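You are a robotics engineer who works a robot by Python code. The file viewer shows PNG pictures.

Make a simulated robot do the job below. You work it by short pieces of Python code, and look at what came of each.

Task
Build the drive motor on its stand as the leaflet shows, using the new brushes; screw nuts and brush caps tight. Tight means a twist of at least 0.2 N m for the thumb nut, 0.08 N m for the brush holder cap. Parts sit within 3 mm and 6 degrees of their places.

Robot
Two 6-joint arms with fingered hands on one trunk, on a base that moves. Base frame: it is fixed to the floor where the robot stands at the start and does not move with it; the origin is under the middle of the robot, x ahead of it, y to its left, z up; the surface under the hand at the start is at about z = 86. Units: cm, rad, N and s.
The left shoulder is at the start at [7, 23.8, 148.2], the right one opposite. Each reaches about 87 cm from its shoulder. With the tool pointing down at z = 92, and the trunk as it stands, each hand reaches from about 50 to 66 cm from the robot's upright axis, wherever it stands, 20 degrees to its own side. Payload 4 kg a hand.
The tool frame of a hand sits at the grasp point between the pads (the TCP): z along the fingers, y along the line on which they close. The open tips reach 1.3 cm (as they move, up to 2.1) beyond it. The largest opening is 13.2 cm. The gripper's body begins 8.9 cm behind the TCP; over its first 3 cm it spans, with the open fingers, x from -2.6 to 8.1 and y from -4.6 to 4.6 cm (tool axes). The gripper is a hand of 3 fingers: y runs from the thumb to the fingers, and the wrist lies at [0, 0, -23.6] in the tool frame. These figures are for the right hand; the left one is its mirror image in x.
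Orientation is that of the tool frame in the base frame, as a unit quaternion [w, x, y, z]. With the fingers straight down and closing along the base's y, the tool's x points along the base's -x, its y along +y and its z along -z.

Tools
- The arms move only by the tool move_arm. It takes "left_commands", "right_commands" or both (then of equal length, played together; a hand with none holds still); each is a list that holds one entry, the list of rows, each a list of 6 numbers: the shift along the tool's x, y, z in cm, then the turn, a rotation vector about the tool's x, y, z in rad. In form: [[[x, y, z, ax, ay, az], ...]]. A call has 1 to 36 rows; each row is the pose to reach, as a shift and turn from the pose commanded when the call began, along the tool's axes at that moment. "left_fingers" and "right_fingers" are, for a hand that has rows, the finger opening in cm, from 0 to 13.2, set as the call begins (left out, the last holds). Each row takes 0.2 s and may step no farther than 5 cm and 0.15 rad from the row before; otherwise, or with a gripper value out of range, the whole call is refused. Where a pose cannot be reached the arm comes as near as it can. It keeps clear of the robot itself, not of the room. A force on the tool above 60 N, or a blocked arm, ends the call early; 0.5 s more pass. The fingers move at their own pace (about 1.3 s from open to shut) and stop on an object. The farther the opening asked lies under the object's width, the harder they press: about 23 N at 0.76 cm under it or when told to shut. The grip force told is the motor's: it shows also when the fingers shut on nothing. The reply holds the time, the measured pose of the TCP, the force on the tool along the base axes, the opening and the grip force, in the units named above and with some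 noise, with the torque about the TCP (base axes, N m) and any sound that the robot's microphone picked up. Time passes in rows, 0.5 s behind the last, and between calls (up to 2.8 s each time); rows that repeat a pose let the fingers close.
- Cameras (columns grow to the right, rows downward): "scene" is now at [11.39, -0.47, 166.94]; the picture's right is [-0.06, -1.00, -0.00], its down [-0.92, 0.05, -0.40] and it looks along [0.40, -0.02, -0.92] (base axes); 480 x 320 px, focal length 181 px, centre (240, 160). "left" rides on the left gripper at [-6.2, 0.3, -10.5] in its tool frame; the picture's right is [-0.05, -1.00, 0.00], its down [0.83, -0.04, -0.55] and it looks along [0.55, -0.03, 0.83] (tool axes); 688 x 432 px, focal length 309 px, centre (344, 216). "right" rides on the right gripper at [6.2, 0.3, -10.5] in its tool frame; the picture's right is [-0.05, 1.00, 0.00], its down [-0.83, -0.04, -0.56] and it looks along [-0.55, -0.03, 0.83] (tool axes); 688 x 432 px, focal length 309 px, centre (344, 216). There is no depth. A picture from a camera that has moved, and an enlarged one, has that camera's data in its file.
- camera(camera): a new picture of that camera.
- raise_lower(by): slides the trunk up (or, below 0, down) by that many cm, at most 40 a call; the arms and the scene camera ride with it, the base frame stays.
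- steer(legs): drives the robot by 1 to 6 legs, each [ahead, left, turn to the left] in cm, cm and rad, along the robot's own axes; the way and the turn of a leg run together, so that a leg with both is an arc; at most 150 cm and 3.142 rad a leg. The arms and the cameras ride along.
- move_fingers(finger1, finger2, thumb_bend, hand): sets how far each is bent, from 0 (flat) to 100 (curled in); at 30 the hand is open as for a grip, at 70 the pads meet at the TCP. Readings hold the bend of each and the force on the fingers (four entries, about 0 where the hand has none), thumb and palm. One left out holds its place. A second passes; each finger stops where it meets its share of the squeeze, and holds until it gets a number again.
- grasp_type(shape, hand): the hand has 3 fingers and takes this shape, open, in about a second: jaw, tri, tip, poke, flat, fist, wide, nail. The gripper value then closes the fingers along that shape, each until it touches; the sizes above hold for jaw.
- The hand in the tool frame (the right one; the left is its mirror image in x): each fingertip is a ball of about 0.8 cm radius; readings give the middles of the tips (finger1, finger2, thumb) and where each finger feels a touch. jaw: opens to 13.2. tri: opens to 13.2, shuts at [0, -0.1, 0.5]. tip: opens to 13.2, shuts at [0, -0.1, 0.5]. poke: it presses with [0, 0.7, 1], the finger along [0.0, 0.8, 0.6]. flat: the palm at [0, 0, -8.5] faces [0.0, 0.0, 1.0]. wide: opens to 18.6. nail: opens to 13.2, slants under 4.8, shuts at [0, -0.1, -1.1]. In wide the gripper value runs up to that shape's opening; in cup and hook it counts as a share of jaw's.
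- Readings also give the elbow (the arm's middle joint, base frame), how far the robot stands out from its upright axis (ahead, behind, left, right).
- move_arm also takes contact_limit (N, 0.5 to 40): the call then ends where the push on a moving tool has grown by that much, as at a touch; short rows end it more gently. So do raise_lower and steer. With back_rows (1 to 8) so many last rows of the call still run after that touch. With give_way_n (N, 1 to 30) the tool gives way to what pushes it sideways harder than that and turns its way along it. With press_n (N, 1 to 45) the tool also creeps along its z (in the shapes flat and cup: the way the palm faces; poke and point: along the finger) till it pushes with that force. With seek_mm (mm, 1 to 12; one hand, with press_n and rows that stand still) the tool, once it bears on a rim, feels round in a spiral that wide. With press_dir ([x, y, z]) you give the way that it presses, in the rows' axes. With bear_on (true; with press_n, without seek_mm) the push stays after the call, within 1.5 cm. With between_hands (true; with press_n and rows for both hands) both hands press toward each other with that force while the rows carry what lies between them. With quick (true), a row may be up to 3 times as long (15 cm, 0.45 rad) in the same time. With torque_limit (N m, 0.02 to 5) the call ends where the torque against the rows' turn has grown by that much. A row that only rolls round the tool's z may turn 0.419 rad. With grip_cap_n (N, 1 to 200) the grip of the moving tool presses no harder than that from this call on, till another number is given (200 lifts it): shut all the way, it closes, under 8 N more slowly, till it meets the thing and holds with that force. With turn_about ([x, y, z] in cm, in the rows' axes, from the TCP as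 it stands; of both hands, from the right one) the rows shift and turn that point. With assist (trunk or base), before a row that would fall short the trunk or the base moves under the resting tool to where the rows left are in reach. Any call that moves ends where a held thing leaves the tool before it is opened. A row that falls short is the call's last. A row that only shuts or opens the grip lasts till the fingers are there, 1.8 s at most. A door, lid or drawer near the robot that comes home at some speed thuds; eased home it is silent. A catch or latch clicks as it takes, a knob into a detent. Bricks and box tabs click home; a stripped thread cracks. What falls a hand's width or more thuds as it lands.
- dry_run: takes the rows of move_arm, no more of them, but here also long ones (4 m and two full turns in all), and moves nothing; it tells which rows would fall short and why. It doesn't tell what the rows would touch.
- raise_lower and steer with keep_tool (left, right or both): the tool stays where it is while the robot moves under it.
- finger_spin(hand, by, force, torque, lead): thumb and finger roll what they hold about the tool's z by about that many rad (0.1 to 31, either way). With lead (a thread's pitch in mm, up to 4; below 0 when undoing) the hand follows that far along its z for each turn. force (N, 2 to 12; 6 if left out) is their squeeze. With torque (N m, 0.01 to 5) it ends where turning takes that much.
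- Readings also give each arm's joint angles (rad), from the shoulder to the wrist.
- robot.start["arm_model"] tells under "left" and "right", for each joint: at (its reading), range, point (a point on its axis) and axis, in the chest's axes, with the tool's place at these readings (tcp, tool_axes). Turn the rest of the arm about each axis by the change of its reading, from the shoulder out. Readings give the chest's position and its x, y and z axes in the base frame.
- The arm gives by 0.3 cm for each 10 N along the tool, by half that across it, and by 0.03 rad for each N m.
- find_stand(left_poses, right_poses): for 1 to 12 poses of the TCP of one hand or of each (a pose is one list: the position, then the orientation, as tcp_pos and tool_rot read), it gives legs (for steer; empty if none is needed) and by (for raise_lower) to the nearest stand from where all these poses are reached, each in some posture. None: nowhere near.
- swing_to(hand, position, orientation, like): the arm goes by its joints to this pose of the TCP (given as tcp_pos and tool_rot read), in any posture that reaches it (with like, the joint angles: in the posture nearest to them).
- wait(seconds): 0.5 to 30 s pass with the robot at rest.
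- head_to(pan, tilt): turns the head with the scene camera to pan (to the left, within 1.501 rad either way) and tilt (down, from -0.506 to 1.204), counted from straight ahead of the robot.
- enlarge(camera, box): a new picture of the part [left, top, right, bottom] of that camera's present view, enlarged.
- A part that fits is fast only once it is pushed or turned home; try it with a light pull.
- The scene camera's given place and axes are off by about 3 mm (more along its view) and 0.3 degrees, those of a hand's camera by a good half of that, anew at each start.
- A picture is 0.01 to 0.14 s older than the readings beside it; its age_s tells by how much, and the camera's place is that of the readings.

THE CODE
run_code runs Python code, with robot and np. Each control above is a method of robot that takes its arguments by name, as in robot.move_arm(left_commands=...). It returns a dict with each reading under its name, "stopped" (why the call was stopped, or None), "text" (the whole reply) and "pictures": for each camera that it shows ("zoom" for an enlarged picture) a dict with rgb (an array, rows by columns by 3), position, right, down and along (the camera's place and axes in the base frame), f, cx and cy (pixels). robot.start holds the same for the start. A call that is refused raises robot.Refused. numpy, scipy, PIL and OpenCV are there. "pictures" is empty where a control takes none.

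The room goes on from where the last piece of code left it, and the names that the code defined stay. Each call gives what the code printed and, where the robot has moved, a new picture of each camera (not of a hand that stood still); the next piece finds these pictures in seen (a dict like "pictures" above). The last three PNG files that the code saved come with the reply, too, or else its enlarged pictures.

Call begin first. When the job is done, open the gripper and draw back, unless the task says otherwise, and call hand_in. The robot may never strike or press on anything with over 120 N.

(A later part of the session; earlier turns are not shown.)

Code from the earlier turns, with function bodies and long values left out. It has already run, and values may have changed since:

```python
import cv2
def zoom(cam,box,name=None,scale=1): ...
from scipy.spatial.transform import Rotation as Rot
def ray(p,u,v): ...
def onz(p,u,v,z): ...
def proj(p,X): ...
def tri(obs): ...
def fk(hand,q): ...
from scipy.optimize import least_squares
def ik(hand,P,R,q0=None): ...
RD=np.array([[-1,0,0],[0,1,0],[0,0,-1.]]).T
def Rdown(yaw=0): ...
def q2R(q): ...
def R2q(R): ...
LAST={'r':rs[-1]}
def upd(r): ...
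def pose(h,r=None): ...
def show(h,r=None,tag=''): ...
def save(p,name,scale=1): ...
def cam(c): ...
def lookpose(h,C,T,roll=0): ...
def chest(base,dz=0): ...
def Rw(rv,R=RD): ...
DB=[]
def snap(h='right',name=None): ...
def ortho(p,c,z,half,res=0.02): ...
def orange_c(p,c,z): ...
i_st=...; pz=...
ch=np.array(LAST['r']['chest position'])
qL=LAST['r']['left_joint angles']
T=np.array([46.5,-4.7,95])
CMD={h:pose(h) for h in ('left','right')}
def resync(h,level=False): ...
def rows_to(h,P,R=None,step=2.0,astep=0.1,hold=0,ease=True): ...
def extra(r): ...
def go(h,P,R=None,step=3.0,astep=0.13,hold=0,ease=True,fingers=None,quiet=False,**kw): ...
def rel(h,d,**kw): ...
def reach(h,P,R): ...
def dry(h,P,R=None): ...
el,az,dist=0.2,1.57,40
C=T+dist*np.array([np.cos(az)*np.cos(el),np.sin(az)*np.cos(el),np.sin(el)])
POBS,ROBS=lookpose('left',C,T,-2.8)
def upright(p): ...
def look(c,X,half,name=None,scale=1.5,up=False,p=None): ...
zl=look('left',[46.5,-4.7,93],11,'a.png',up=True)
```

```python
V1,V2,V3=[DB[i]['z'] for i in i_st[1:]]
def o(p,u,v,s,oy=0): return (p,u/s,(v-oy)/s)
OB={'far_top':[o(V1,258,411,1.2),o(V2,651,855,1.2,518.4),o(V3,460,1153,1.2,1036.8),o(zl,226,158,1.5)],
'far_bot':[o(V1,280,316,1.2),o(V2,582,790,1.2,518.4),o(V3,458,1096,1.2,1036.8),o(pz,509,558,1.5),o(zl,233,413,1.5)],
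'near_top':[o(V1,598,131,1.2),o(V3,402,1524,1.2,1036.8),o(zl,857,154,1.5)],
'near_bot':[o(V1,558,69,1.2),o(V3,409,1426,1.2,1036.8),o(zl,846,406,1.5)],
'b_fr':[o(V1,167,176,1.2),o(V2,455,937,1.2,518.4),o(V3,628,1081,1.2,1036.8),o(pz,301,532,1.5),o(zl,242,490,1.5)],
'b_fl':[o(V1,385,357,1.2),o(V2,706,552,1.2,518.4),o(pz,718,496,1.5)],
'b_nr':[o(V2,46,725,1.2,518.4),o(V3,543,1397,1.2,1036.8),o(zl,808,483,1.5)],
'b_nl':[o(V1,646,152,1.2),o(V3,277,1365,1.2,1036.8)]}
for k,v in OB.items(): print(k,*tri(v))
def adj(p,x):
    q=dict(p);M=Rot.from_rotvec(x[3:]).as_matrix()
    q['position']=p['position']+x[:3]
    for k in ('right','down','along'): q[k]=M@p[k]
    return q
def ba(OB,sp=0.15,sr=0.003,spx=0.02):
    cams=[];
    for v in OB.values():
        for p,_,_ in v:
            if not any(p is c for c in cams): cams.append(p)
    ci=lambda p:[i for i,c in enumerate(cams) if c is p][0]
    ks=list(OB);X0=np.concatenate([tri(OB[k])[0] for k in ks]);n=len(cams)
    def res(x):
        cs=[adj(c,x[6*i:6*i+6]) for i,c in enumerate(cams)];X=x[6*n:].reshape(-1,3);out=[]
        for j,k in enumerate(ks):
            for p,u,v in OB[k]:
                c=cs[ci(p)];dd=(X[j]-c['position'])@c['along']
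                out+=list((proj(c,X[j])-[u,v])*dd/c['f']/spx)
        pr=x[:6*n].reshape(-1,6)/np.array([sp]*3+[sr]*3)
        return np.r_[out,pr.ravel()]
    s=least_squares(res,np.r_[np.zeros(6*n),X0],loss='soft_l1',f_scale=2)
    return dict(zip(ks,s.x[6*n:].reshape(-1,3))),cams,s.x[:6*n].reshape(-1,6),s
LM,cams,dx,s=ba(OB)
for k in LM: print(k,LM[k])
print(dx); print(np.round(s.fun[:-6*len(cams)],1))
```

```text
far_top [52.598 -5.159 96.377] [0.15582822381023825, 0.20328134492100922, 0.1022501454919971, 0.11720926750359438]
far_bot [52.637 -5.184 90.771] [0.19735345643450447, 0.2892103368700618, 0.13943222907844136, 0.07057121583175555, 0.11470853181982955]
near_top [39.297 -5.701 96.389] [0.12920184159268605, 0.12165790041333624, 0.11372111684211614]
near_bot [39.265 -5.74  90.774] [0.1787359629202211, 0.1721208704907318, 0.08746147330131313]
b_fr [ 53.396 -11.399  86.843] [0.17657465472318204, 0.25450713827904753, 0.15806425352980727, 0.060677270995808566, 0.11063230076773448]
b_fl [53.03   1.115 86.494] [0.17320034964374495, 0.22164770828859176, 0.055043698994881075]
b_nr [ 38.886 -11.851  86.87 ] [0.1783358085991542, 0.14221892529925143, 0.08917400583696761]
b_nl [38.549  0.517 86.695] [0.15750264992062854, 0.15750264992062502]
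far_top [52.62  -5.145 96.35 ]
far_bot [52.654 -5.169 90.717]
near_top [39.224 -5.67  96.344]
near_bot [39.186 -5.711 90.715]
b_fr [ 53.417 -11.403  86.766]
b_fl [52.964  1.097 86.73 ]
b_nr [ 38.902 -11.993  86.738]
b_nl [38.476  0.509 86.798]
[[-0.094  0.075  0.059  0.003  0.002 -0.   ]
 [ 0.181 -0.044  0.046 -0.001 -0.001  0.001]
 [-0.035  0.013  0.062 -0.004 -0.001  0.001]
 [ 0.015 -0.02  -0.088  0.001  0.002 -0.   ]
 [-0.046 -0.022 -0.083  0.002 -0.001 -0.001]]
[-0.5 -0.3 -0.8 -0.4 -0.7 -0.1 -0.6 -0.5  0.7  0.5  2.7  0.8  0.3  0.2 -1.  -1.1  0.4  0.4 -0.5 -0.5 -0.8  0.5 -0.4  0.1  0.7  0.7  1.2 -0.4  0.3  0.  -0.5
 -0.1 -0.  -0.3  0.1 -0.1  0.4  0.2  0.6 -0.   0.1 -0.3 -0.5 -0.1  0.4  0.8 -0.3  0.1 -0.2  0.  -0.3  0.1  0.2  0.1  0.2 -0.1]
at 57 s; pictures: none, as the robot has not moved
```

```python
go('right',[50,-12,104.5],Rdown(-1.5),astep=0.14)
go('right',[49,-25.7,100],Rdown(0),astep=0.14)
def fing(w,h='right',n=1,**kw):
    r=upd(robot.move_arm(**{h+'_commands':[[[0]*6]*n],h+'_fingers':w},**kw))
    print('  w',w,'->',r[h+'_width'],'g',r[h+'_grip_force'],'tips',r[h+'_fingertips'],'ff',r[h+'_finger forces'],'F',r.get(h+'_mean force',r[h+'_force']),r['stopped'],extra(r))
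    return r
ims=[]
for shp in ('jaw','tri','tip','nail'):
    r=upd(robot.grasp_type(shape=shp,hand='right')); print(shp)
    for w in (9.5,6,4.5,3.2,1.0):
        fing(w)
        if w==3.2: ims.append(cam('right')['rgb'])
save(np.vstack([np.hstack(ims[:2]),np.hstack(ims[2:])]),'a.png')
```

```text
right P [ 49.87 -11.98 104.42] rv [ 0.004  0.002 -1.501] F [0.1, 0.2, 0.6] T [0.0, 0.05, 0.02] w 13.2 g 0.1 stop None
    ["right joints allow a turn about the tool's z of: [2.967, -2.793]"]
 right P [ 49.05 -25.73  99.82] rv [0.002 0.    0.   ] F [-0.6, 0.4, 0.1] T [0.0, -0.02, 0.06] w 13.2 g 0.0 stop None
    ["right joints allow a turn about the tool's z of: [4.712, -1.222]"]
jaw
  w 9.5 -> 9.0 g 0.1 tips [[1.2, 5.41, 0.59], [-1.17, 5.29, 0.59], [-0.01, -5.48, 0.54]] ff [0.0, 0.0, 0.1, 0.0, 0.0, 0.0] F [-0.08, 0.09, -0.09] None ["right joints allow a turn about the tool's z of: [4.712, -1.222]"]
  w 6 -> 5.94 g 0.1 tips [[1.2, 3.83, 0.48], [-1.15, 3.83, 0.53], [0.0, -3.88, 0.33]] ff [0.0, 0.1, 0.0, 0.0, 0.1, 0.0] F [-0.02, 0.19, -0.05] None ["right joints allow a turn about the tool's z of: [4.712, -1.222]"]
  w 4.5 -> 4.29 g 0.0 tips [[1.27, 3.0, 0.51], [-1.18, 2.91, 0.52], [0.02, -2.97, 0.34]] ff [0.0, 0.0, 0.0, 0.0, 0.1, 0.0] F [0.28, -0.2, -0.1] None ["right joints allow a turn about the tool's z of: [4.712, -1.222]"]
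  w 3.2 -> 3.11 g 0.1 tips [[1.28, 2.37, 0.55], [-1.21, 2.38, 0.54], [0.01, -2.45, 0.44]] ff [0.1, 0.0, 0.0, 0.0, 0.0, 0.1] F [-0.29, 0.26, 0.06] None ["right joints allow a turn about the tool's z of: [4.712, -1.222]"]
  w 1.0 -> 0.89 g 0.0 tips [[1.16, 1.08, 0.47], [-1.22, 1.14, 0.49], [0.06, -1.12, 0.31]] ff [0.0, 0.0, 0.0, 0.0, 0.1, 0.0] F [-0.13, 0.0, -0.14] None ["right joints allow a turn about the tool's z of: [4.712, -1.222]"]
tri
  w 9.5 -> 9.21 g 0.1 tips [[1.23, 5.5, 0.55], [-1.25, 5.52, 0.45], [-0.01, -5.53, 0.44]] ff [0.0, 0.0, 0.0, 0.0, 0.0, 0.1] F [0.02, 0.14, 0.18] None ["right joints allow a turn about the tool's z of: [4.712, -1.222]"]
  w 6 -> 5.93 g 0.1 tips [[1.25, 3.75, 0.52], [-1.21, 3.65, 0.49], [0.1, -3.81, 0.41]] ff [0.0, 0.0, 0.0, 0.0, 0.0, 0.1] F [-0.25, 0.18, -0.06] None ["right joints allow a turn about the tool's z of: [4.712, -1.222]"]
  w 4.5 -> 4.29 g 0.2 tips [[1.28, 2.92, 0.44], [-1.22, 2.92, 0.46], [-0.01, -2.95, 0.33]] ff [0.1, 0.0, 0.0, 0.0, 0.0, 0.0] F [0.17, -0.19, 0.22] None ["right joints allow a turn about the tool's z of: [4.712, -1.222]"]
  w 3.2 -> 3.05 g 0.1 tips [[1.17, 2.33, 0.49], [-1.2, 2.35, 0.45], [0.0, -2.49, 0.38]] ff [0.0, 0.0, 0.0, 0.0, 0.0, 0.0] F [-0.14, -0.27, 0.0] None ["right joints allow a turn about the tool's z of: [4.712, -1.222]"]
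  w 1.0 -> 1.08 g 0.0 tips [[1.26, 1.24, 0.55], [-1.24, 1.19, 0.5], [0.09, -1.15, 0.26]] ff [0.1, 0.1, 0.0, 0.1, 0.1, 0.0] F [0.05, -0.1, 0.23] None ["right joints allow a turn about the tool's z of: [4.712, -1.222]"]
tip
  w 9.5 -> 9.4 g 0.2 tips [[1.25, 5.35, 0.61], [-1.17, 5.43, 0.52], [0.05, -5.67, 0.4]] ff [0.0, 0.0, 0.0, 0.0, 0.1, 0.1] F [0.0, -0.12, -0.04] None ["right joints allow a turn about the tool's z of: [4.712, -1.222]"]
  w 6 -> 5.78 g 0.1 tips [[1.2, 3.71, 0.57], [-1.19, 3.75, 0.49], [-0.02, -3.79, 0.42]] ff [0.0, 0.0, 0.0, 0.1, 0.0, 0.0] F [0.14, -0.04, -0.08] None ["right joints allow a turn about the tool's z of: [4.712, -1.222]"]
  w 4.5 -> 4.36 g 0.0 tips [[1.19, 2.85, 0.44], [-1.15, 2.93, 0.48], [0.04, -2.88, 0.36]] ff [0.1, 0.1, 0.0, 0.1, 0.1, 0.0] F [0.16, -0.1, 0.14] None ["right joints allow a turn about the tool's z of: [4.712, -1.222]"]
  w 3.2 -> 3.23 g 0.0 tips [[1.24, 2.32, 0.53], [-1.15, 2.44, 0.44], [-0.05, -2.5, 0.41]] ff [0.1, 0.0, 0.0, 0.0, 0.0, 0.1] F [0.11, 0.25, -0.14] None ["right joints allow a turn about the tool's z of: [4.712, -1.222]"]
  w 1.0 -> 0.96 g 0.0 tips [[1.09, 1.22, 0.53], [-1.18, 1.2, 0.51], [0.04, -1.31, 0.32]] ff [0.1, 0.0, 0.1, 0.0, 0.1, 0.0] F [0.13, -0.04, -0.13] None ["right joints allow a turn about the tool's z of: [4.712, -1.222]"]
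nail
  w 9.5 -> 9.24 g 0.0 tips [[1.23, 5.35, 0.58], [-1.24, 5.42, 0.56], [-0.04, -5.36, 0.56]] ff [0.1, 0.0, 0.0, 0.1, 0.0, 0.0] F [0.17, -0.1, -0.14] None ["right joints allow a turn about the tool's z of: [4.712, -1.222]"]
  w 6 -> 5.99 g 0.1 tips [[1.17, 3.26, -0.32], [-1.2, 3.17, -0.38], [-0.04, -3.21, -0.29]] ff [0.0, 0.1, 0.1, 0.0, 0.0, 0.0] F [-0.11, 0.0, -0.17] None ["right joints allow a turn about the tool's z of: [4.712, -1.222]"]
  w 4.5 -> 4.31 g 0.1 tips [[1.19, 2.96, -1.09], [-1.18, 2.97, -1.11], [-0.01, -3.08, -1.21]] ff [0.1, 0.0, 0.0, 0.0, 0.0, 0.0] F [-0.21, -0.22, 0.22] None ["right joints allow a turn about the tool's z of: [4.712, -1.222]"]
  w 3.2 -> 3.08 g 0.0 tips [[1.22, 2.39, -1.18], [-1.17, 2.36, -1.11], [0.06, -2.38, -1.21]] ff [0.1, 0.0, 0.0, 0.1, 0.0, 0.0] F [-0.04, 0.05, -0.05] None ["right joints allow a turn about the tool's z of: [4.712, -1.222]"]
  w 1.0 -> 1.1 g 0.0 tips [[1.14, 1.16, -1.16], [-1.19, 1.13, -1.1], [0.03, -1.53, -1.17]] ff [0.1, 0.0, 0.0, 0.0, 0.0, 0.1] F [0.26, -0.04, 0.05] None ["right joints allow a turn about the tool's z of: [4.712, -1.222]"]
at 95 s; pictures: scene, right, a.png
```

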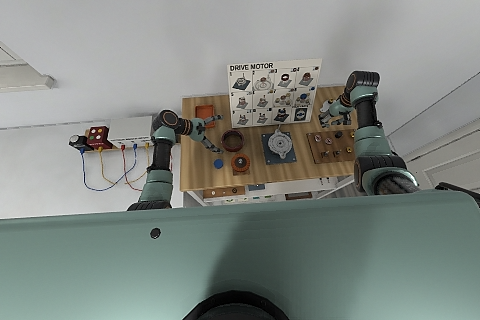

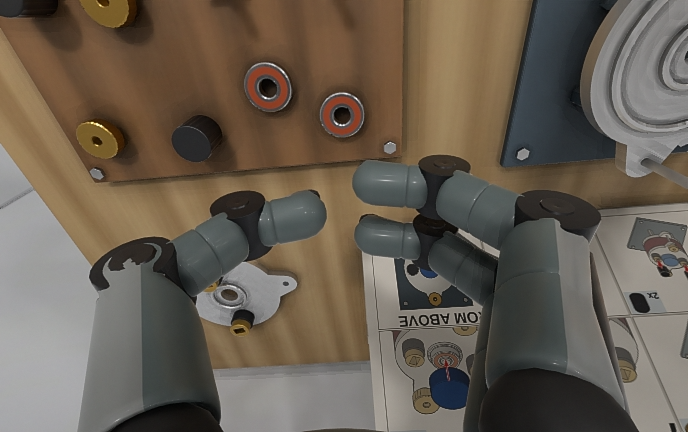

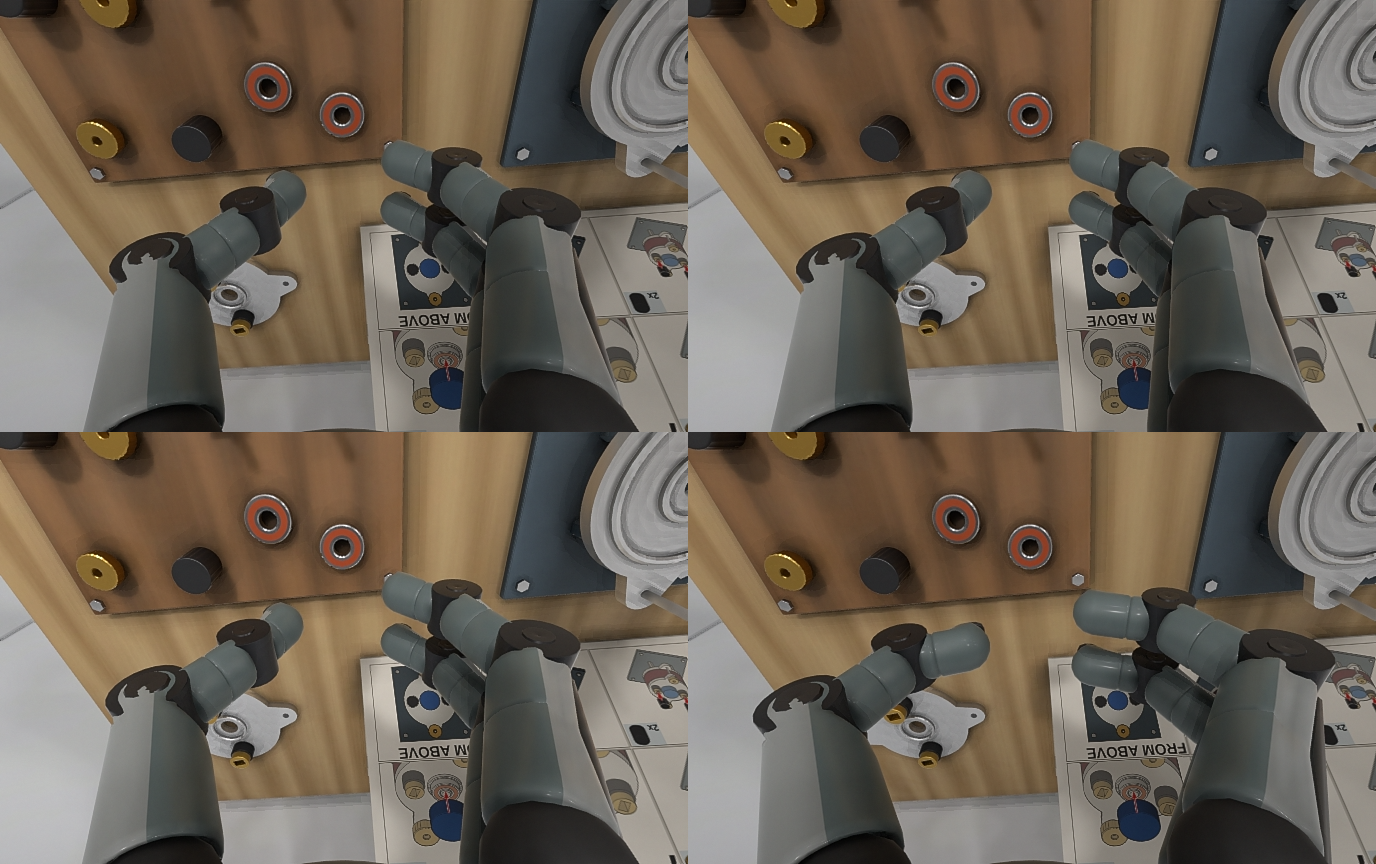

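```python
def extra(r):
    return [l for l in r['text'].split('\n') if not (l.startswith(('left_','right_','time_s','trunk travel','robot x','stands out','chest','head pan')) or 'joints allow' in l)]
r=upd(robot.grasp_type(shape='tip',hand='right'))
fing(4.8,n=5)
Rg=Rdown(0.3)
B1=np.array([49.26,-25.74,87.85])
Pg=B1-Rg[:,1]*0.14
if dry('right',[Pg[0],Pg[1],87.8],Rg):
    go('right',[Pg[0],Pg[1],91],Rg)
    p=snap()
    z=look('right',B1,4,'a.png')
    o_=orange_c(z,B1[:2],87.85); print(o_[:2], 'cam',p['position'], 'cam expected',CMD['right'][0]+CMD['right'][1]@[6.2,0.3,-10.5])
```

```text
w 4.8 -> 4.73 g 0.1 tips [[1.22, 3.12, 0.48], [-1.15, 3.21, 0.45], [-0.03, -3.33, 0.41]] ff [0.1, 0.0, 0.0, 0.1, 0.1, 0.1] F [0.06, 0.07, -0.11] None []
 right P [ 49.27 -25.62  91.02] rv [0.006 0.002 0.305] F [-0.4, -0.3, 0.7] T [0.04, -0.01, -0.01] w 4.77 g 0.1 stop None
(array([ 49.416, -25.704,   1.338]), np.float64(0.006633174574340944)) cam [ 43.35 -27.27 101.51] cam expected [ 43.29  -27.419 101.5  ]
at 101 s; pictures: scene, right, a.png
```

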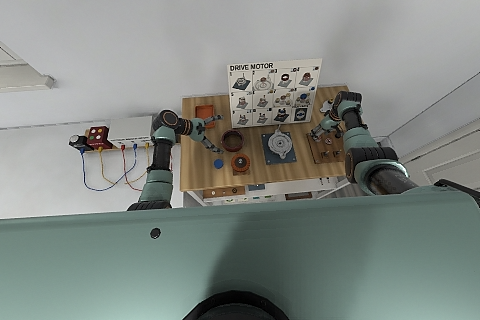

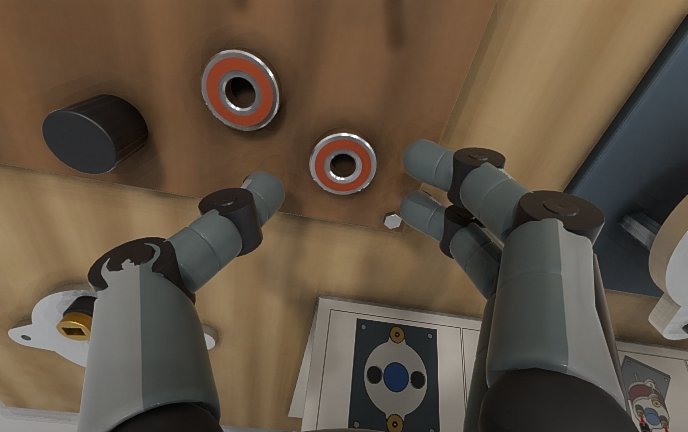

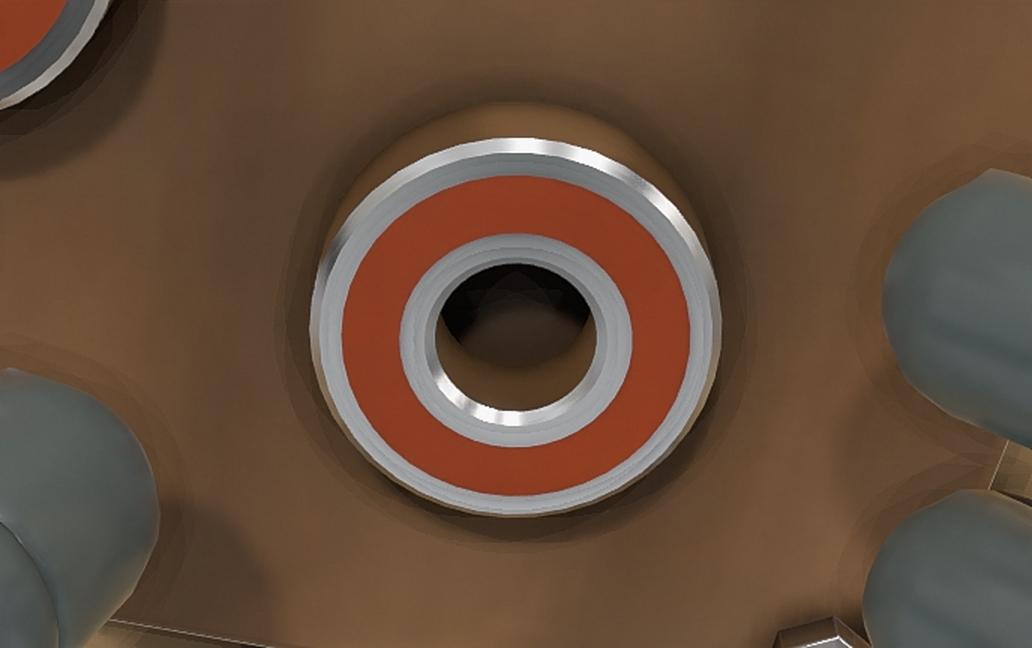

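```python
MOUNT={'right':dict(p=np.array([6.2,0.3,-10.5])),'left':dict(p=np.array([-6.2,0.3,-10.5]))}
MOUNT['right']['R']=Rot.from_matrix(np.array([p['tcp'][1].T@np.array([p['right'],p['down'],p['along']]).T for p in DB])).mean().as_matrix()
MOUNT['left']['R']=np.diag([-1,1,1.])@MOUNT['right']['R']@np.diag([-1,1,1.])
print(MOUNT)
def pc(p,h='right',PR=None):
    # picture with its pose taken from the commanded tool pose
    P,R=PR or CMD[h]; q=dict(p)
    M=R@MOUNT[h]['R']
    q['position']=P+R@MOUNT[h]['p']; q['right'],q['down'],q['along']=M.T
    return q
print(z['along'],p['along'],z['cx'],z['cy'],z['f'])
print(orange_c(pc(z),B1[:2],87.85)[:2])
go('right',[Pg[0],Pg[1],88.9],Rg,step=1)
z=look('right',B1,4); print(orange_c(pc(z),B1[:2],87.85)[:2])
c0=CMD['right'][0].copy()
r=go('right',[Pg[0],Pg[1],87.3],Rg,step=0.1,ease=False,contact_limit=2.5)
r=upd(robot.wait(seconds=0.5)); show('right'); print(r['right_fingertips'],r['right_finger forces'])
z=look('right',B1,4,'a.png'); print(z['position'],orange_c(pc(z),B1[:2],87.85)[:2])
```

```text
{'right': {'p': array([  6.2,   0.3, -10.5]), 'R': array([[-0.052, -0.83 , -0.555],
       [ 0.999, -0.043, -0.029],
       [ 0.   , -0.556,  0.831]])}, 'left': {'p': array([ -6.2,   0.3, -10.5]), 'R': array([[-0.052,  0.83 ,  0.555],
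       [-0.999, -0.043, -0.029],
       [-0.   , -0.556,  0.831]])}}
[ 0.536  0.141 -0.832] [ 0.536  0.141 -0.832] 348.1 431.0 1266.1
(array([ 49.388, -25.926,   1.338]), np.float64(0.006612169014866004))
 right P [ 49.3  -25.78  88.87] rv [0.006 0.002 0.305] F [1.1, -0.2, -0.6] T [0.04, 0.0, 0.0] w 4.77 g 0.0 stop None
(array([ 49.416, -25.925,   1.335]), np.float64(0.007624234784305413))
 right P [ 49.4  -25.87  88.57] rv [0.006 0.002 0.305] F [0.2, 0.7, 1.2] T [0.01, 0.04, -0.03] w 4.77 g 0.0 stop stopped in row 4 (right hand): the force on the tool changed by as much as was asked; the commanded pose now lies on the row's line, as far along as the tool got
    ["stopped in row 4 (right hand): the force on the tool changed by as much as was asked; the commanded pose now lies on the row's line, as far along as the tool got"]
 right P [ 49.39 -25.86  88.57] rv [0.006 0.002 0.305] F [0.03, 0.17, 0.03] T [0.02, 0.02, -0.02] w 4.77 g 0.1 stop None
[[1.22, 3.12, 0.48], [-1.15, 3.21, 0.45], [-0.03, -3.33, 0.41]] [0.0, 0.1, 0.0, 0.0, 0.1, 0.1]
[ 43.49 -27.39  99.2 ] (array([ 49.349, -25.9  ,   1.332]), np.float64(0.006370603206579289))
at 104 s; pictures: scene, right, a.png
```

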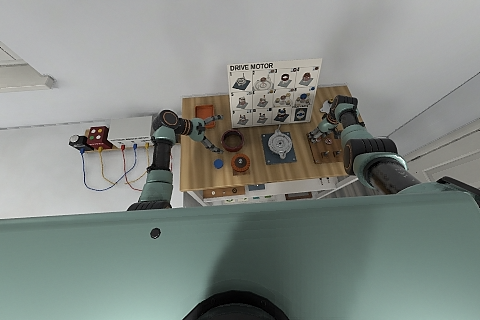

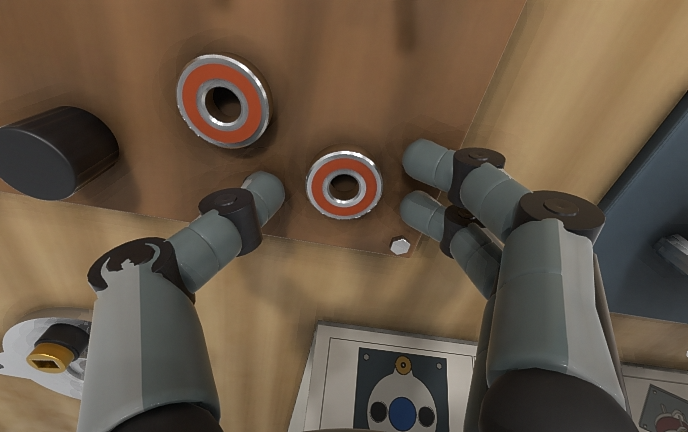

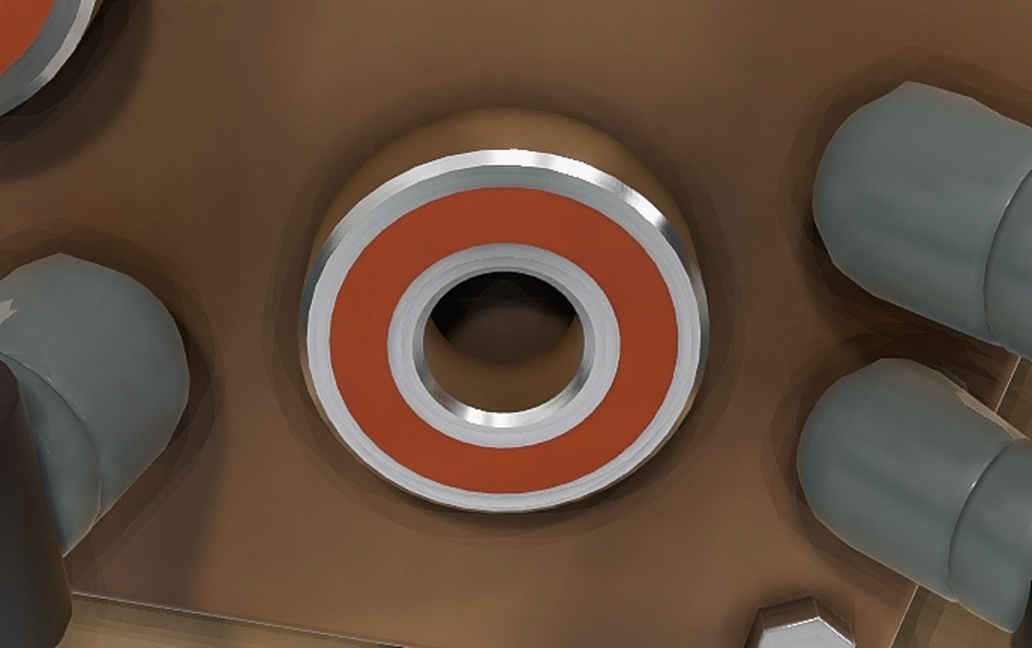

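```python
zz=look('left',[49.3,-25.7,88.5],7,'a.png',up=True)
r=go('right',CMD['right'][0]+[0,0,-1.0],Rg,step=0.08,ease=False,contact_limit=4)
r=upd(robot.wait(seconds=0.5)); show('right'); print(r['right_fingertips'],r['right_finger forces'])
zz=look('left',[49.3,-25.7,88.5],7,'b.png',up=True)
```

```text
right P [ 49.38 -25.75  88.6 ] rv [0.006 0.002 0.305] F [1.1, -0.2, 1.5] T [-0.02, 0.01, -0.01] w 4.75 g 0.1 stop stopped in row 3 (right hand): the force on the tool changed by as much as was asked; the commanded pose now lies on the row's line, as far along as the tool got
    ["stopped in row 3 (right hand): the force on the tool changed by as much as was asked; the commanded pose now lies on the row's line, as far along as the tool got"]
 right P [ 49.29 -25.74  88.58] rv [0.006 0.002 0.305] F [0.26, 0.01, 1.64] T [-0.03, -0.01, 0.0] w 4.75 g 0.0 stop None
[[1.22, 3.12, 0.48], [-1.15, 3.21, 0.45], [-0.03, -3.33, 0.41]] [0.3, 0.5, 0.0, 0.0, 0.8, 0.0]
at 105 s; pictures: scene, a.png, b.png
```

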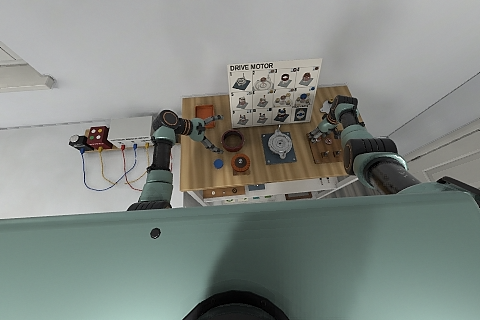

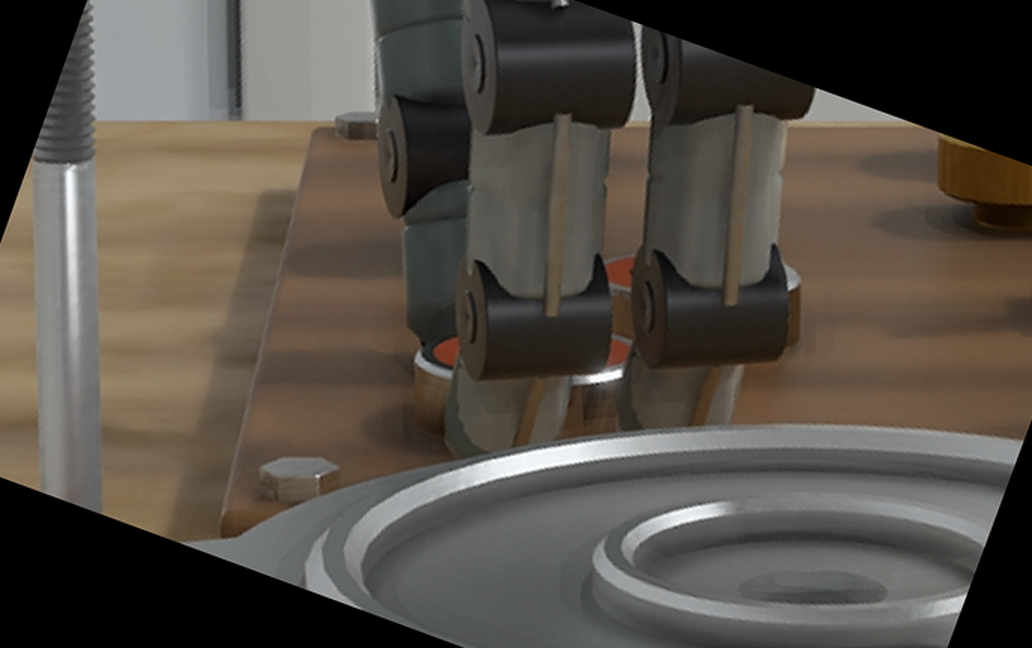

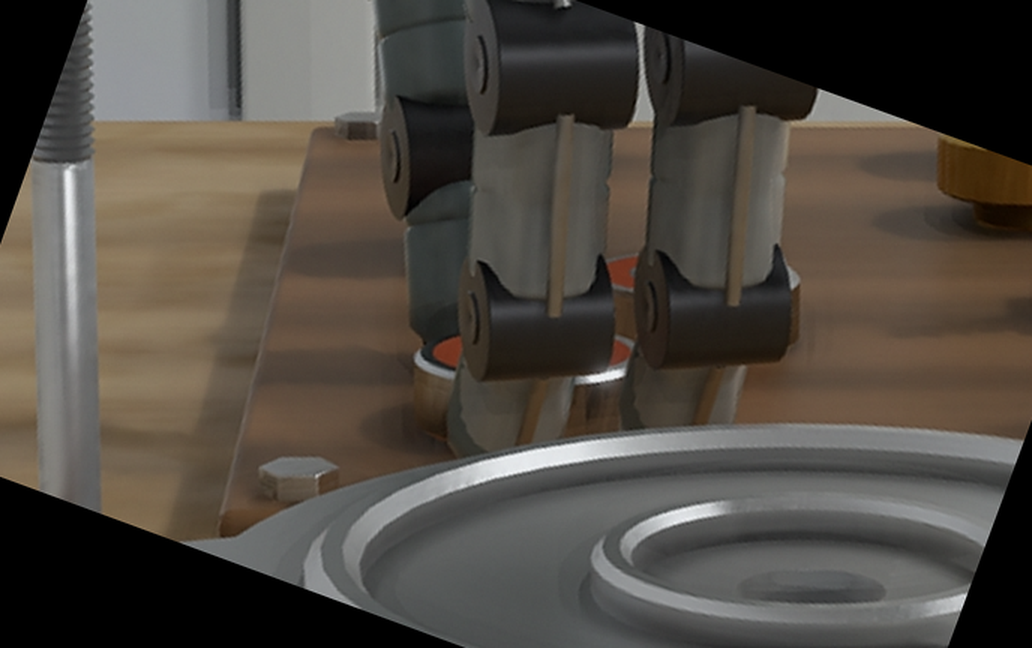

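```python
go('right',[Pg[0],Pg[1],100],Rg,step=2)
go('right',[46,-14,101],Rdown(-np.pi/2),astep=0.14)
def overlay(p,h='right',r=None,scale=1.5):
    r=r or LAST['r']; P,R=CMD[h]
    im=cv2.resize(p['rgb'],None,fx=scale,fy=scale,interpolation=cv2.INTER_CUBIC)
    for t in r[h+'_fingertips']:
        X=P+R@np.array(t);uv=proj(p,X)*scale;dd=(X-p['position'])@p['along']
        cv2.circle(im,(int(uv[0]),int(uv[1])),int(0.8*p['f']/dd*scale),(255,255,0),1)
    uv=proj(p,P)*scale; cv2.drawMarker(im,(int(uv[0]),int(uv[1])),(255,0,0),cv2.MARKER_CROSS,15,1)
    return im
fing(3.2,n=4)
a=look('left',CMD['right'][0]+[0,0,0.5],7.5,up=True); save(overlay(a),'a.png')
b=look('right',CMD['right'][0],4.5); b=overlay(pc(b))
upd(robot.grasp_type(shape='nail',hand='right')); fing(3.2,n=6)
a=look('left',CMD['right'][0]+[0,0,0.5],7.5,up=True); save(overlay(a),'b.png')
save(b,'c.png')
```

```text
right P [ 49.32 -26.   100.16] rv [0.004 0.    0.305] F [-1.0, 1.0, -0.3] T [0.01, 0.01, -0.04] w 4.75 g 0.0 stop None
 right P [ 45.83 -14.11 101.23] rv [-0.004  0.002 -1.568] F [0.0, -0.3, 0.7] T [0.01, 0.0, 0.0] w 4.75 g 0.1 stop None
  w 3.2 -> 3.06 g 0.0 tips [[1.17, 2.38, 0.59], [-1.17, 2.4, 0.61], [-0.05, -2.55, 0.45]] ff [0.1, 0.0, 0.0, 0.0, 0.0, 0.1] F [0.11, -0.16, 0.04] None []
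  w 3.2 -> 3.29 g 0.0 tips [[1.24, 2.4, -1.06], [-1.14, 2.36, -1.11], [0.04, -2.65, -1.17]] ff [0.0, 0.0, 0.0, 0.0, 0.0, 0.0] F [0.06, 0.11, 0.02] None []
at 118 s; pictures: scene, right, a.png, b.png, c.png
```

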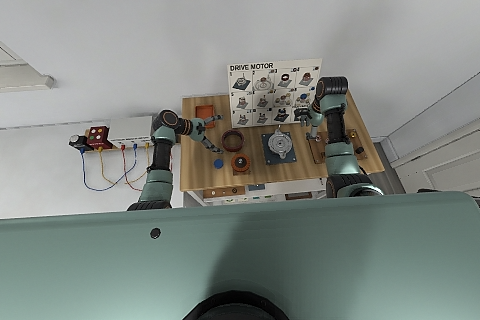

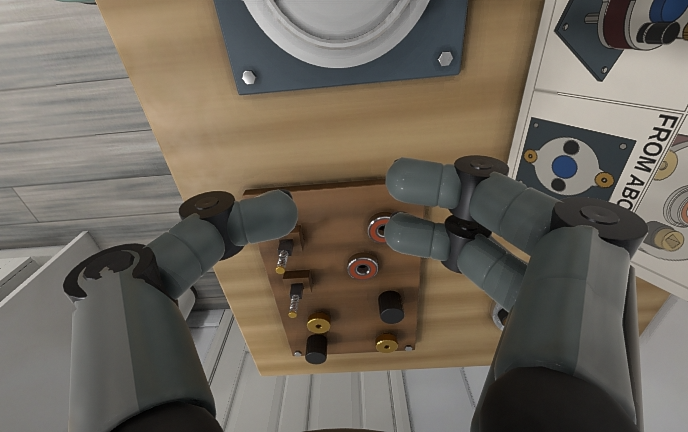

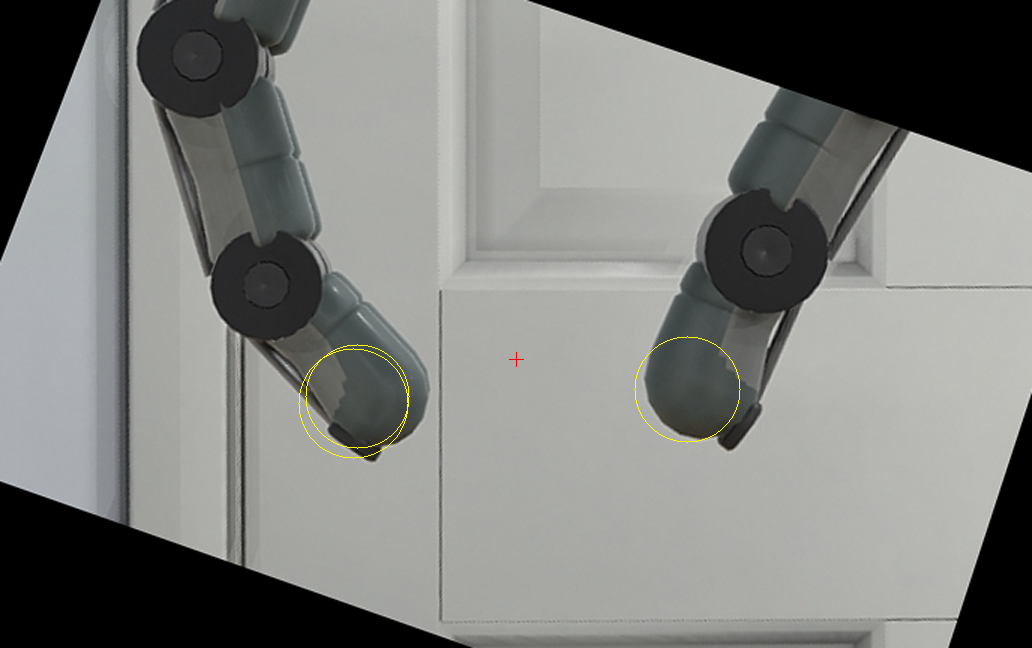

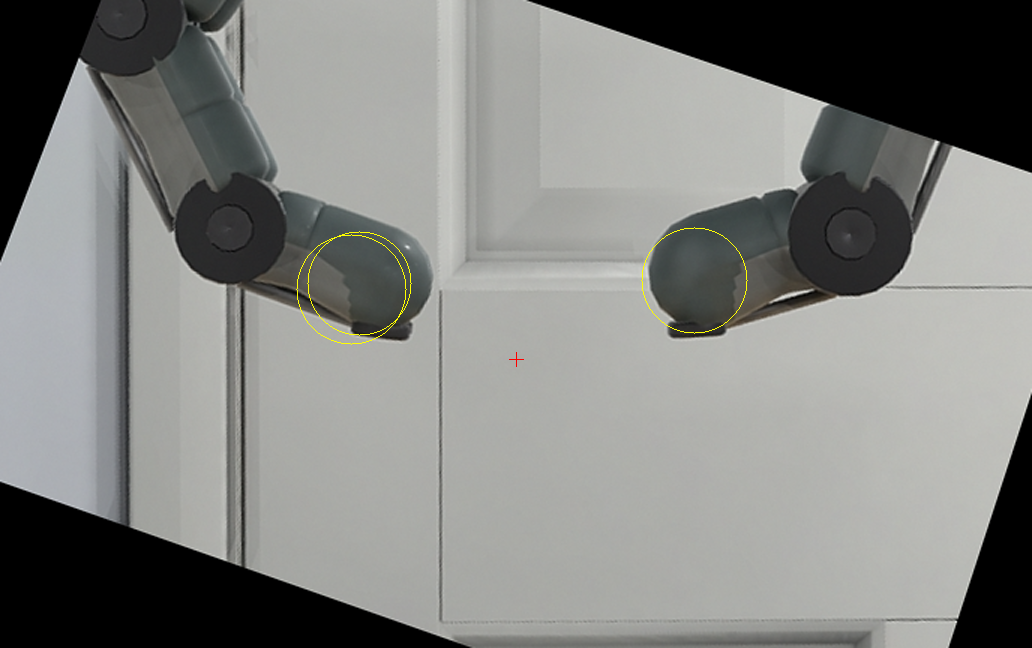

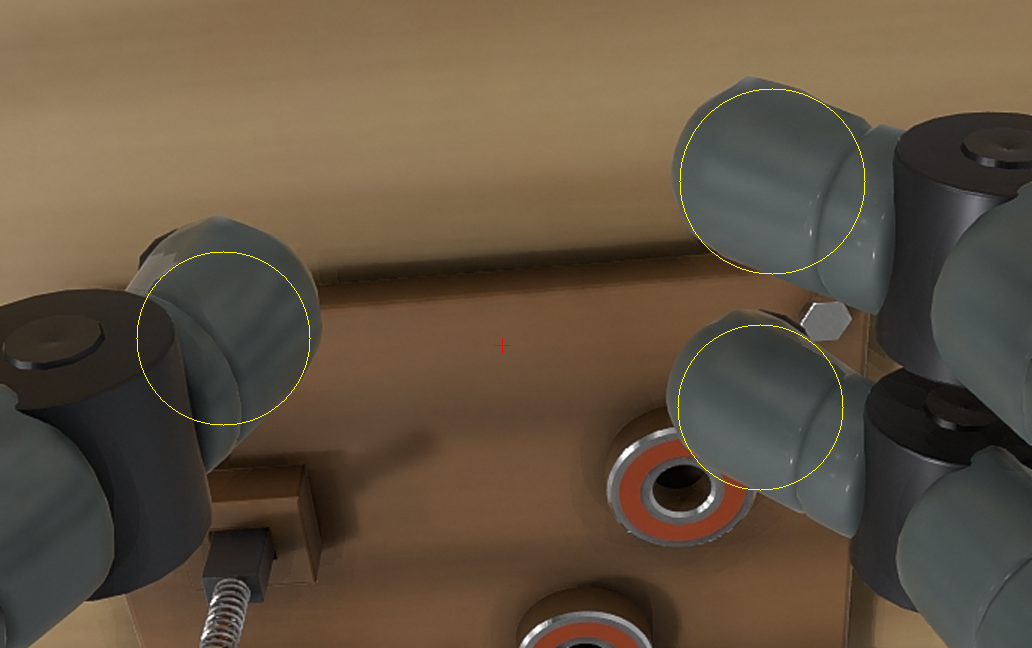

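```python
def go(h,P,R=None,step=3.0,astep=0.13,hold=0,ease=True,fingers=None,quiet=False,**kw):
    if R is None: R=CMD[h][1]
    P=np.array(P,float);P0=CMD[h][0].copy()
    rows=rows_to(h,P,R,step,astep,hold,ease)
    a={h+'_commands':[rows]}
    if fingers is not None: a[h+'_fingers']=fingers
    r=upd(robot.move_arm(**a,**kw))
    CMD[h]=(P,R)
    ex=extra(r)
    if r['stopped'] and 'contact_limit' in kw and np.linalg.norm(P-P0)>1e-6:
        d=(P-P0)/np.linalg.norm(P-P0)
        CMD[h]=(P0+d*((pose(h)[0]-P0)@d),R)
    elif 'press_n' in kw and 'seek_mm' not in kw and not r['stopped']:
        d=R[:,2]; CMD[h]=(P+d*((pose(h)[0]-P)@d),R)
    elif r['stopped'] or 'press_n' in kw or 'give_way_n' in kw or any('short' in l for l in ex):
        CMD[h]=(pose(h)[0],R if ('torque_limit' not in kw and 'give_way_n' not in kw) else pose(h)[1])
    if not quiet or r['stopped']: show(h,r)
    if ex and ex[0]!=r['stopped'] or len(ex)>1: print('   ',ex)
    return r
def rest(h='right',s=0.5):
    r=upd(robot.wait(seconds=s)); show(h,r,'rest'); print('    tips',r[h+'_fingertips'],'ff',r[h+'_finger forces'],extra(r)); return r
upd(robot.grasp_type(shape='tip',hand='right')); fing(4.6,n=5)
go('right',[Pg[0],Pg[1],98],Rg,astep=0.14)
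go('right',[Pg[0],Pg[1],89.6],Rg,step=2)
z=look('right',B1,4); c=orange_c(pc(z),B1[:2],87.85)[0]; print(c)
Pg=np.r_[c[:2],0]-Rg[:,1]*0.12
go('right',[Pg[0],Pg[1],89.2],Rg,step=1)
r=go('right',[Pg[0],Pg[1],88.0],Rg,step=0.06,ease=False,contact_limit=3)
rest()
z=look('right',B1,4,'a.png'); print(orange_c(pc(z),B1[:2],87.85)[0],CMD['right'][0])
```

```text
w 4.6 -> 4.64 g 0.1 tips [[1.18, 2.98, 0.4], [-1.11, 2.98, 0.57], [0.05, -3.23, 0.36]] ff [0.0, 0.0, 0.0, 0.0, 0.1, 0.0] F [0.08, -0.07, 0.14] None []
 right P [ 49.21 -25.96  98.14] rv [0.004 0.    0.295] F [0.0, -0.2, -0.1] T [0.02, -0.02, 0.0] w 4.64 g 0.1 stop None
 right P [ 49.19 -26.02  89.63] rv [0.006 0.002 0.295] F [1.2, -0.5, 0.3] T [0.0, -0.01, 0.02] w 4.64 g 0.0 stop None
[ 49.385 -25.687   1.329]
 right P [ 49.43 -25.77  89.31] rv [0.004 0.    0.295] F [-0.1, -0.8, 0.0] T [0.02, 0.0, -0.01] w 4.64 g 0.0 stop None
 right P [ 49.4  -25.86  88.49] rv [0.006 0.002 0.295] F [-0.4, -0.2, -0.1] T [0.0, 0.0, -0.01] w 4.67 g 0.1 stop stopped in row 15 (right hand): the force on the tool changed by as much as was asked; the commanded pose now lies on the row's line, as far along as the tool got
rest right P [ 49.39 -25.86  88.5 ] rv [0.006 0.002 0.295] F [0.16, 0.21, 0.34] T [0.03, -0.03, -0.01] w 4.67 g 0.0 stop None
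    tips [[1.2, 3.07, 0.51], [-1.26, 3.04, 0.5], [0.05, -3.23, 0.36]] ff [0.1, 0.1, 0.0, 0.0, 0.1, 0.0] []
[ 49.29  -25.697   1.316] [ 49.42  -25.802  88.49 ]
at 133 s; pictures: scene, right, a.png
```

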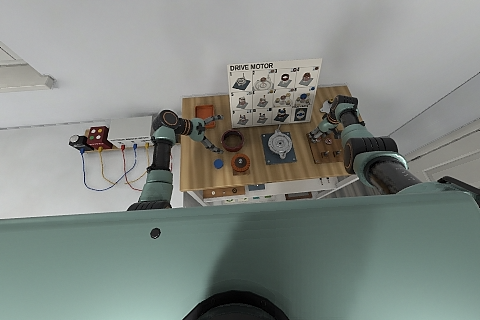

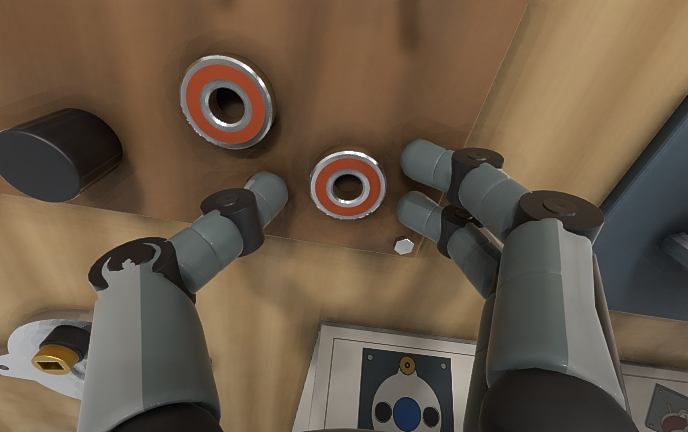

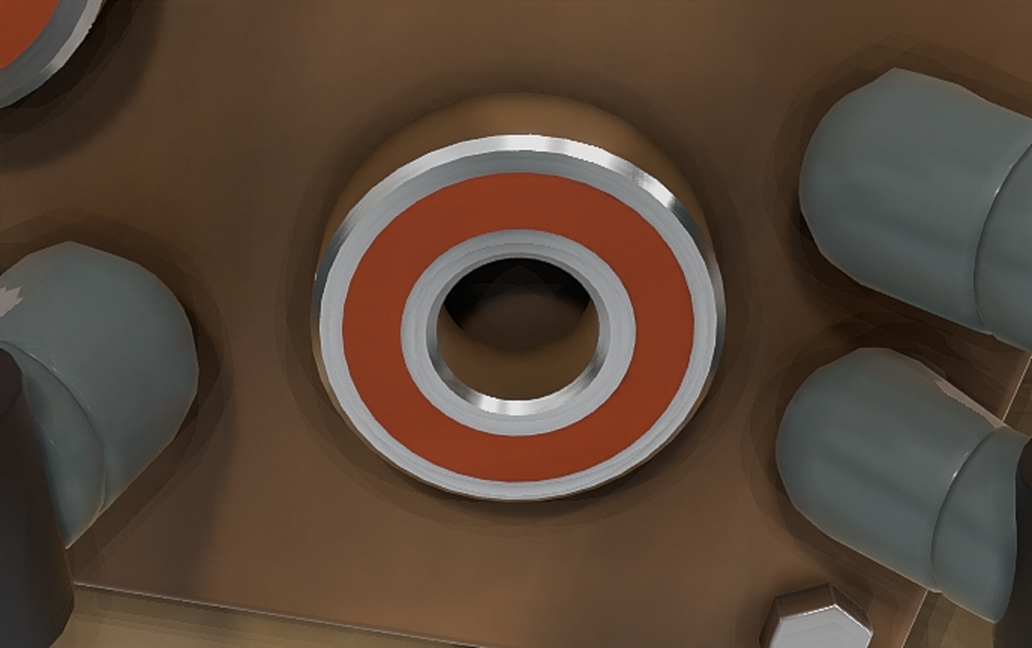

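```python
CMD['right'][0][2]+=0.11
fing(0,n=8,grip_cap_n=7)
rest()
def intool(p,h='right'): return pc(p,h,(np.zeros(3),RD))
def bearing_in_hand(name=None,r0=1.33):
    z=look('right',CMD['right'][0]+[0,0,-0.7],4,name)
    q=intool(z); zz=-0.75
    for it in range(3):
        c=orange_c(q,[0,0.1],zz)[0]; d=(10.5-zz)*r0/c[2]; zz=10.5-d
    return np.array([c[0],c[1],zz])  # in axes of a yaw-0 downward tool (x fwd, y left, z up)
print(bearing_in_hand())
rel('right',[0,0,2],step=0.5)
print(bearing_in_hand('a.png')); rest()
zz=look('left',CMD['right'][0]+[0,0,-1],7,'b.png',up=True)
```

```text
w 0 -> 2.58 g 7.4 tips [[1.24, 2.1, 0.48], [-1.16, 1.99, 0.58], [-0.03, -2.07, 0.37]] ff [3.1, 3.3, 0.1, 0.0, 6.4, 0.1] F [-0.01, 0.12, 0.3] None []
rest right P [ 49.37 -25.83  88.53] rv [0.004 0.002 0.295] F [-0.22, 0.03, 0.43] T [0.04, -0.03, 0.0] w 2.58 g 6.7 stop None
    tips [[1.24, 2.1, 0.48], [-1.16, 1.99, 0.58], [-0.03, -2.07, 0.37]] ff [3.1, 3.3, 0.0, 0.1, 6.3, 0.0] []
[-0.035  0.038 -0.78 ]
 right P [ 49.33 -25.81  89.8 ] rv [0.006 0.002 0.295] F [0.2, -0.6, -0.2] T [0.02, 0.01, 0.01] w 0.68 g 0.2 stop stopped in row 5 (right hand): the held thing left the tool; the commanded pose is now the measured one
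Traceback (most recent call last):
  File "code26", line 14, in <module>
    print(bearing_in_hand('a.png')); rest()
          ~~~~~~~~~~~~~~~^^^^^^^^^
  File "code26", line 10, in bearing_in_hand
    c=orange_c(q,[0,0.1],zz)[0]; d=(10.5-zz)*r0/c[2]; zz=10.5-d
      ~~~~~~~~~~~~~~~~~~~~~~^^^
TypeError: 'NoneType' object is not subscriptable
at 138 s; pictures: scene, right, a.png
```

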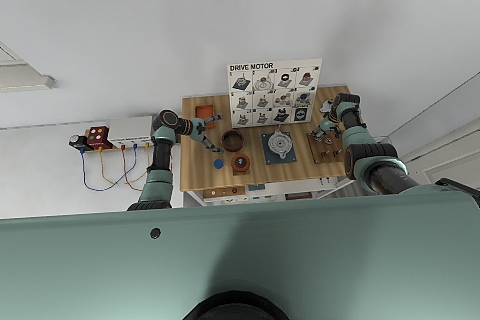

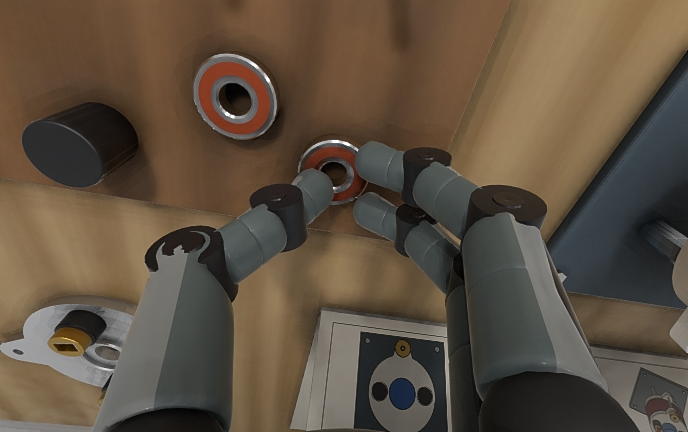

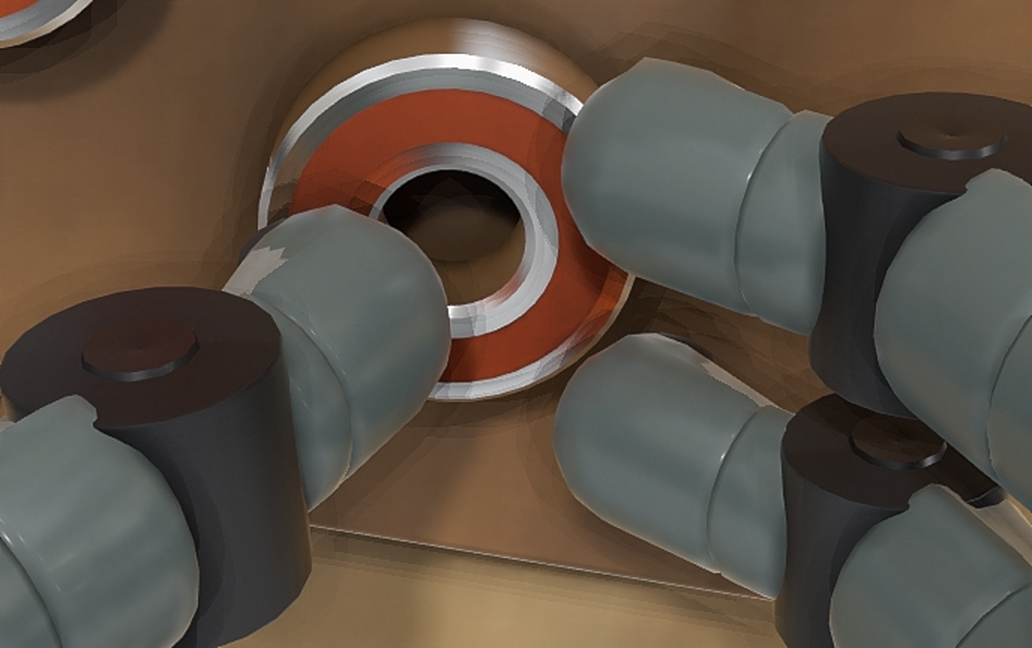

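```python
resync('right'); CMD['right']=(CMD['right'][0],Rg)
rel('right',[0,0,2.5],step=1)
upd(robot.grasp_type(shape='nail',hand='right')); fing(4.2,n=6)
Rg=Rdown(0.35)
go('right',[49.3,-25.9,90],Rg,step=1)
z=look('right',B1,4,'a.png'); c=orange_c(pc(z),B1[:2],87.85); print(c[:2])
```

```text
right P [ 49.42 -25.89  92.5 ] rv [0.004 0.002 0.295] F [0.2, 0.7, 0.6] T [-0.03, -0.04, 0.0] w 0.04 g 6.6 stop None
  w 4.2 -> 4.14 g 0.1 tips [[1.17, 2.93, -1.13], [-1.25, 2.9, -1.15], [0.01, -3.04, -1.23]] ff [0.0, 0.1, 0.1, 0.0, 0.0, 0.1] F [-0.04, 0.03, 0.02] None []
 right P [ 49.3  -25.98  90.  ] rv [0.002 0.004 0.348] F [-0.6, -0.1, -0.3] T [-0.01, 0.0, -0.05] w 4.14 g 0.1 stop None
(array([ 49.434, -26.153,   1.329]), np.float64(0.006217669217536281))
at 146 s; pictures: scene, right, a.png
```

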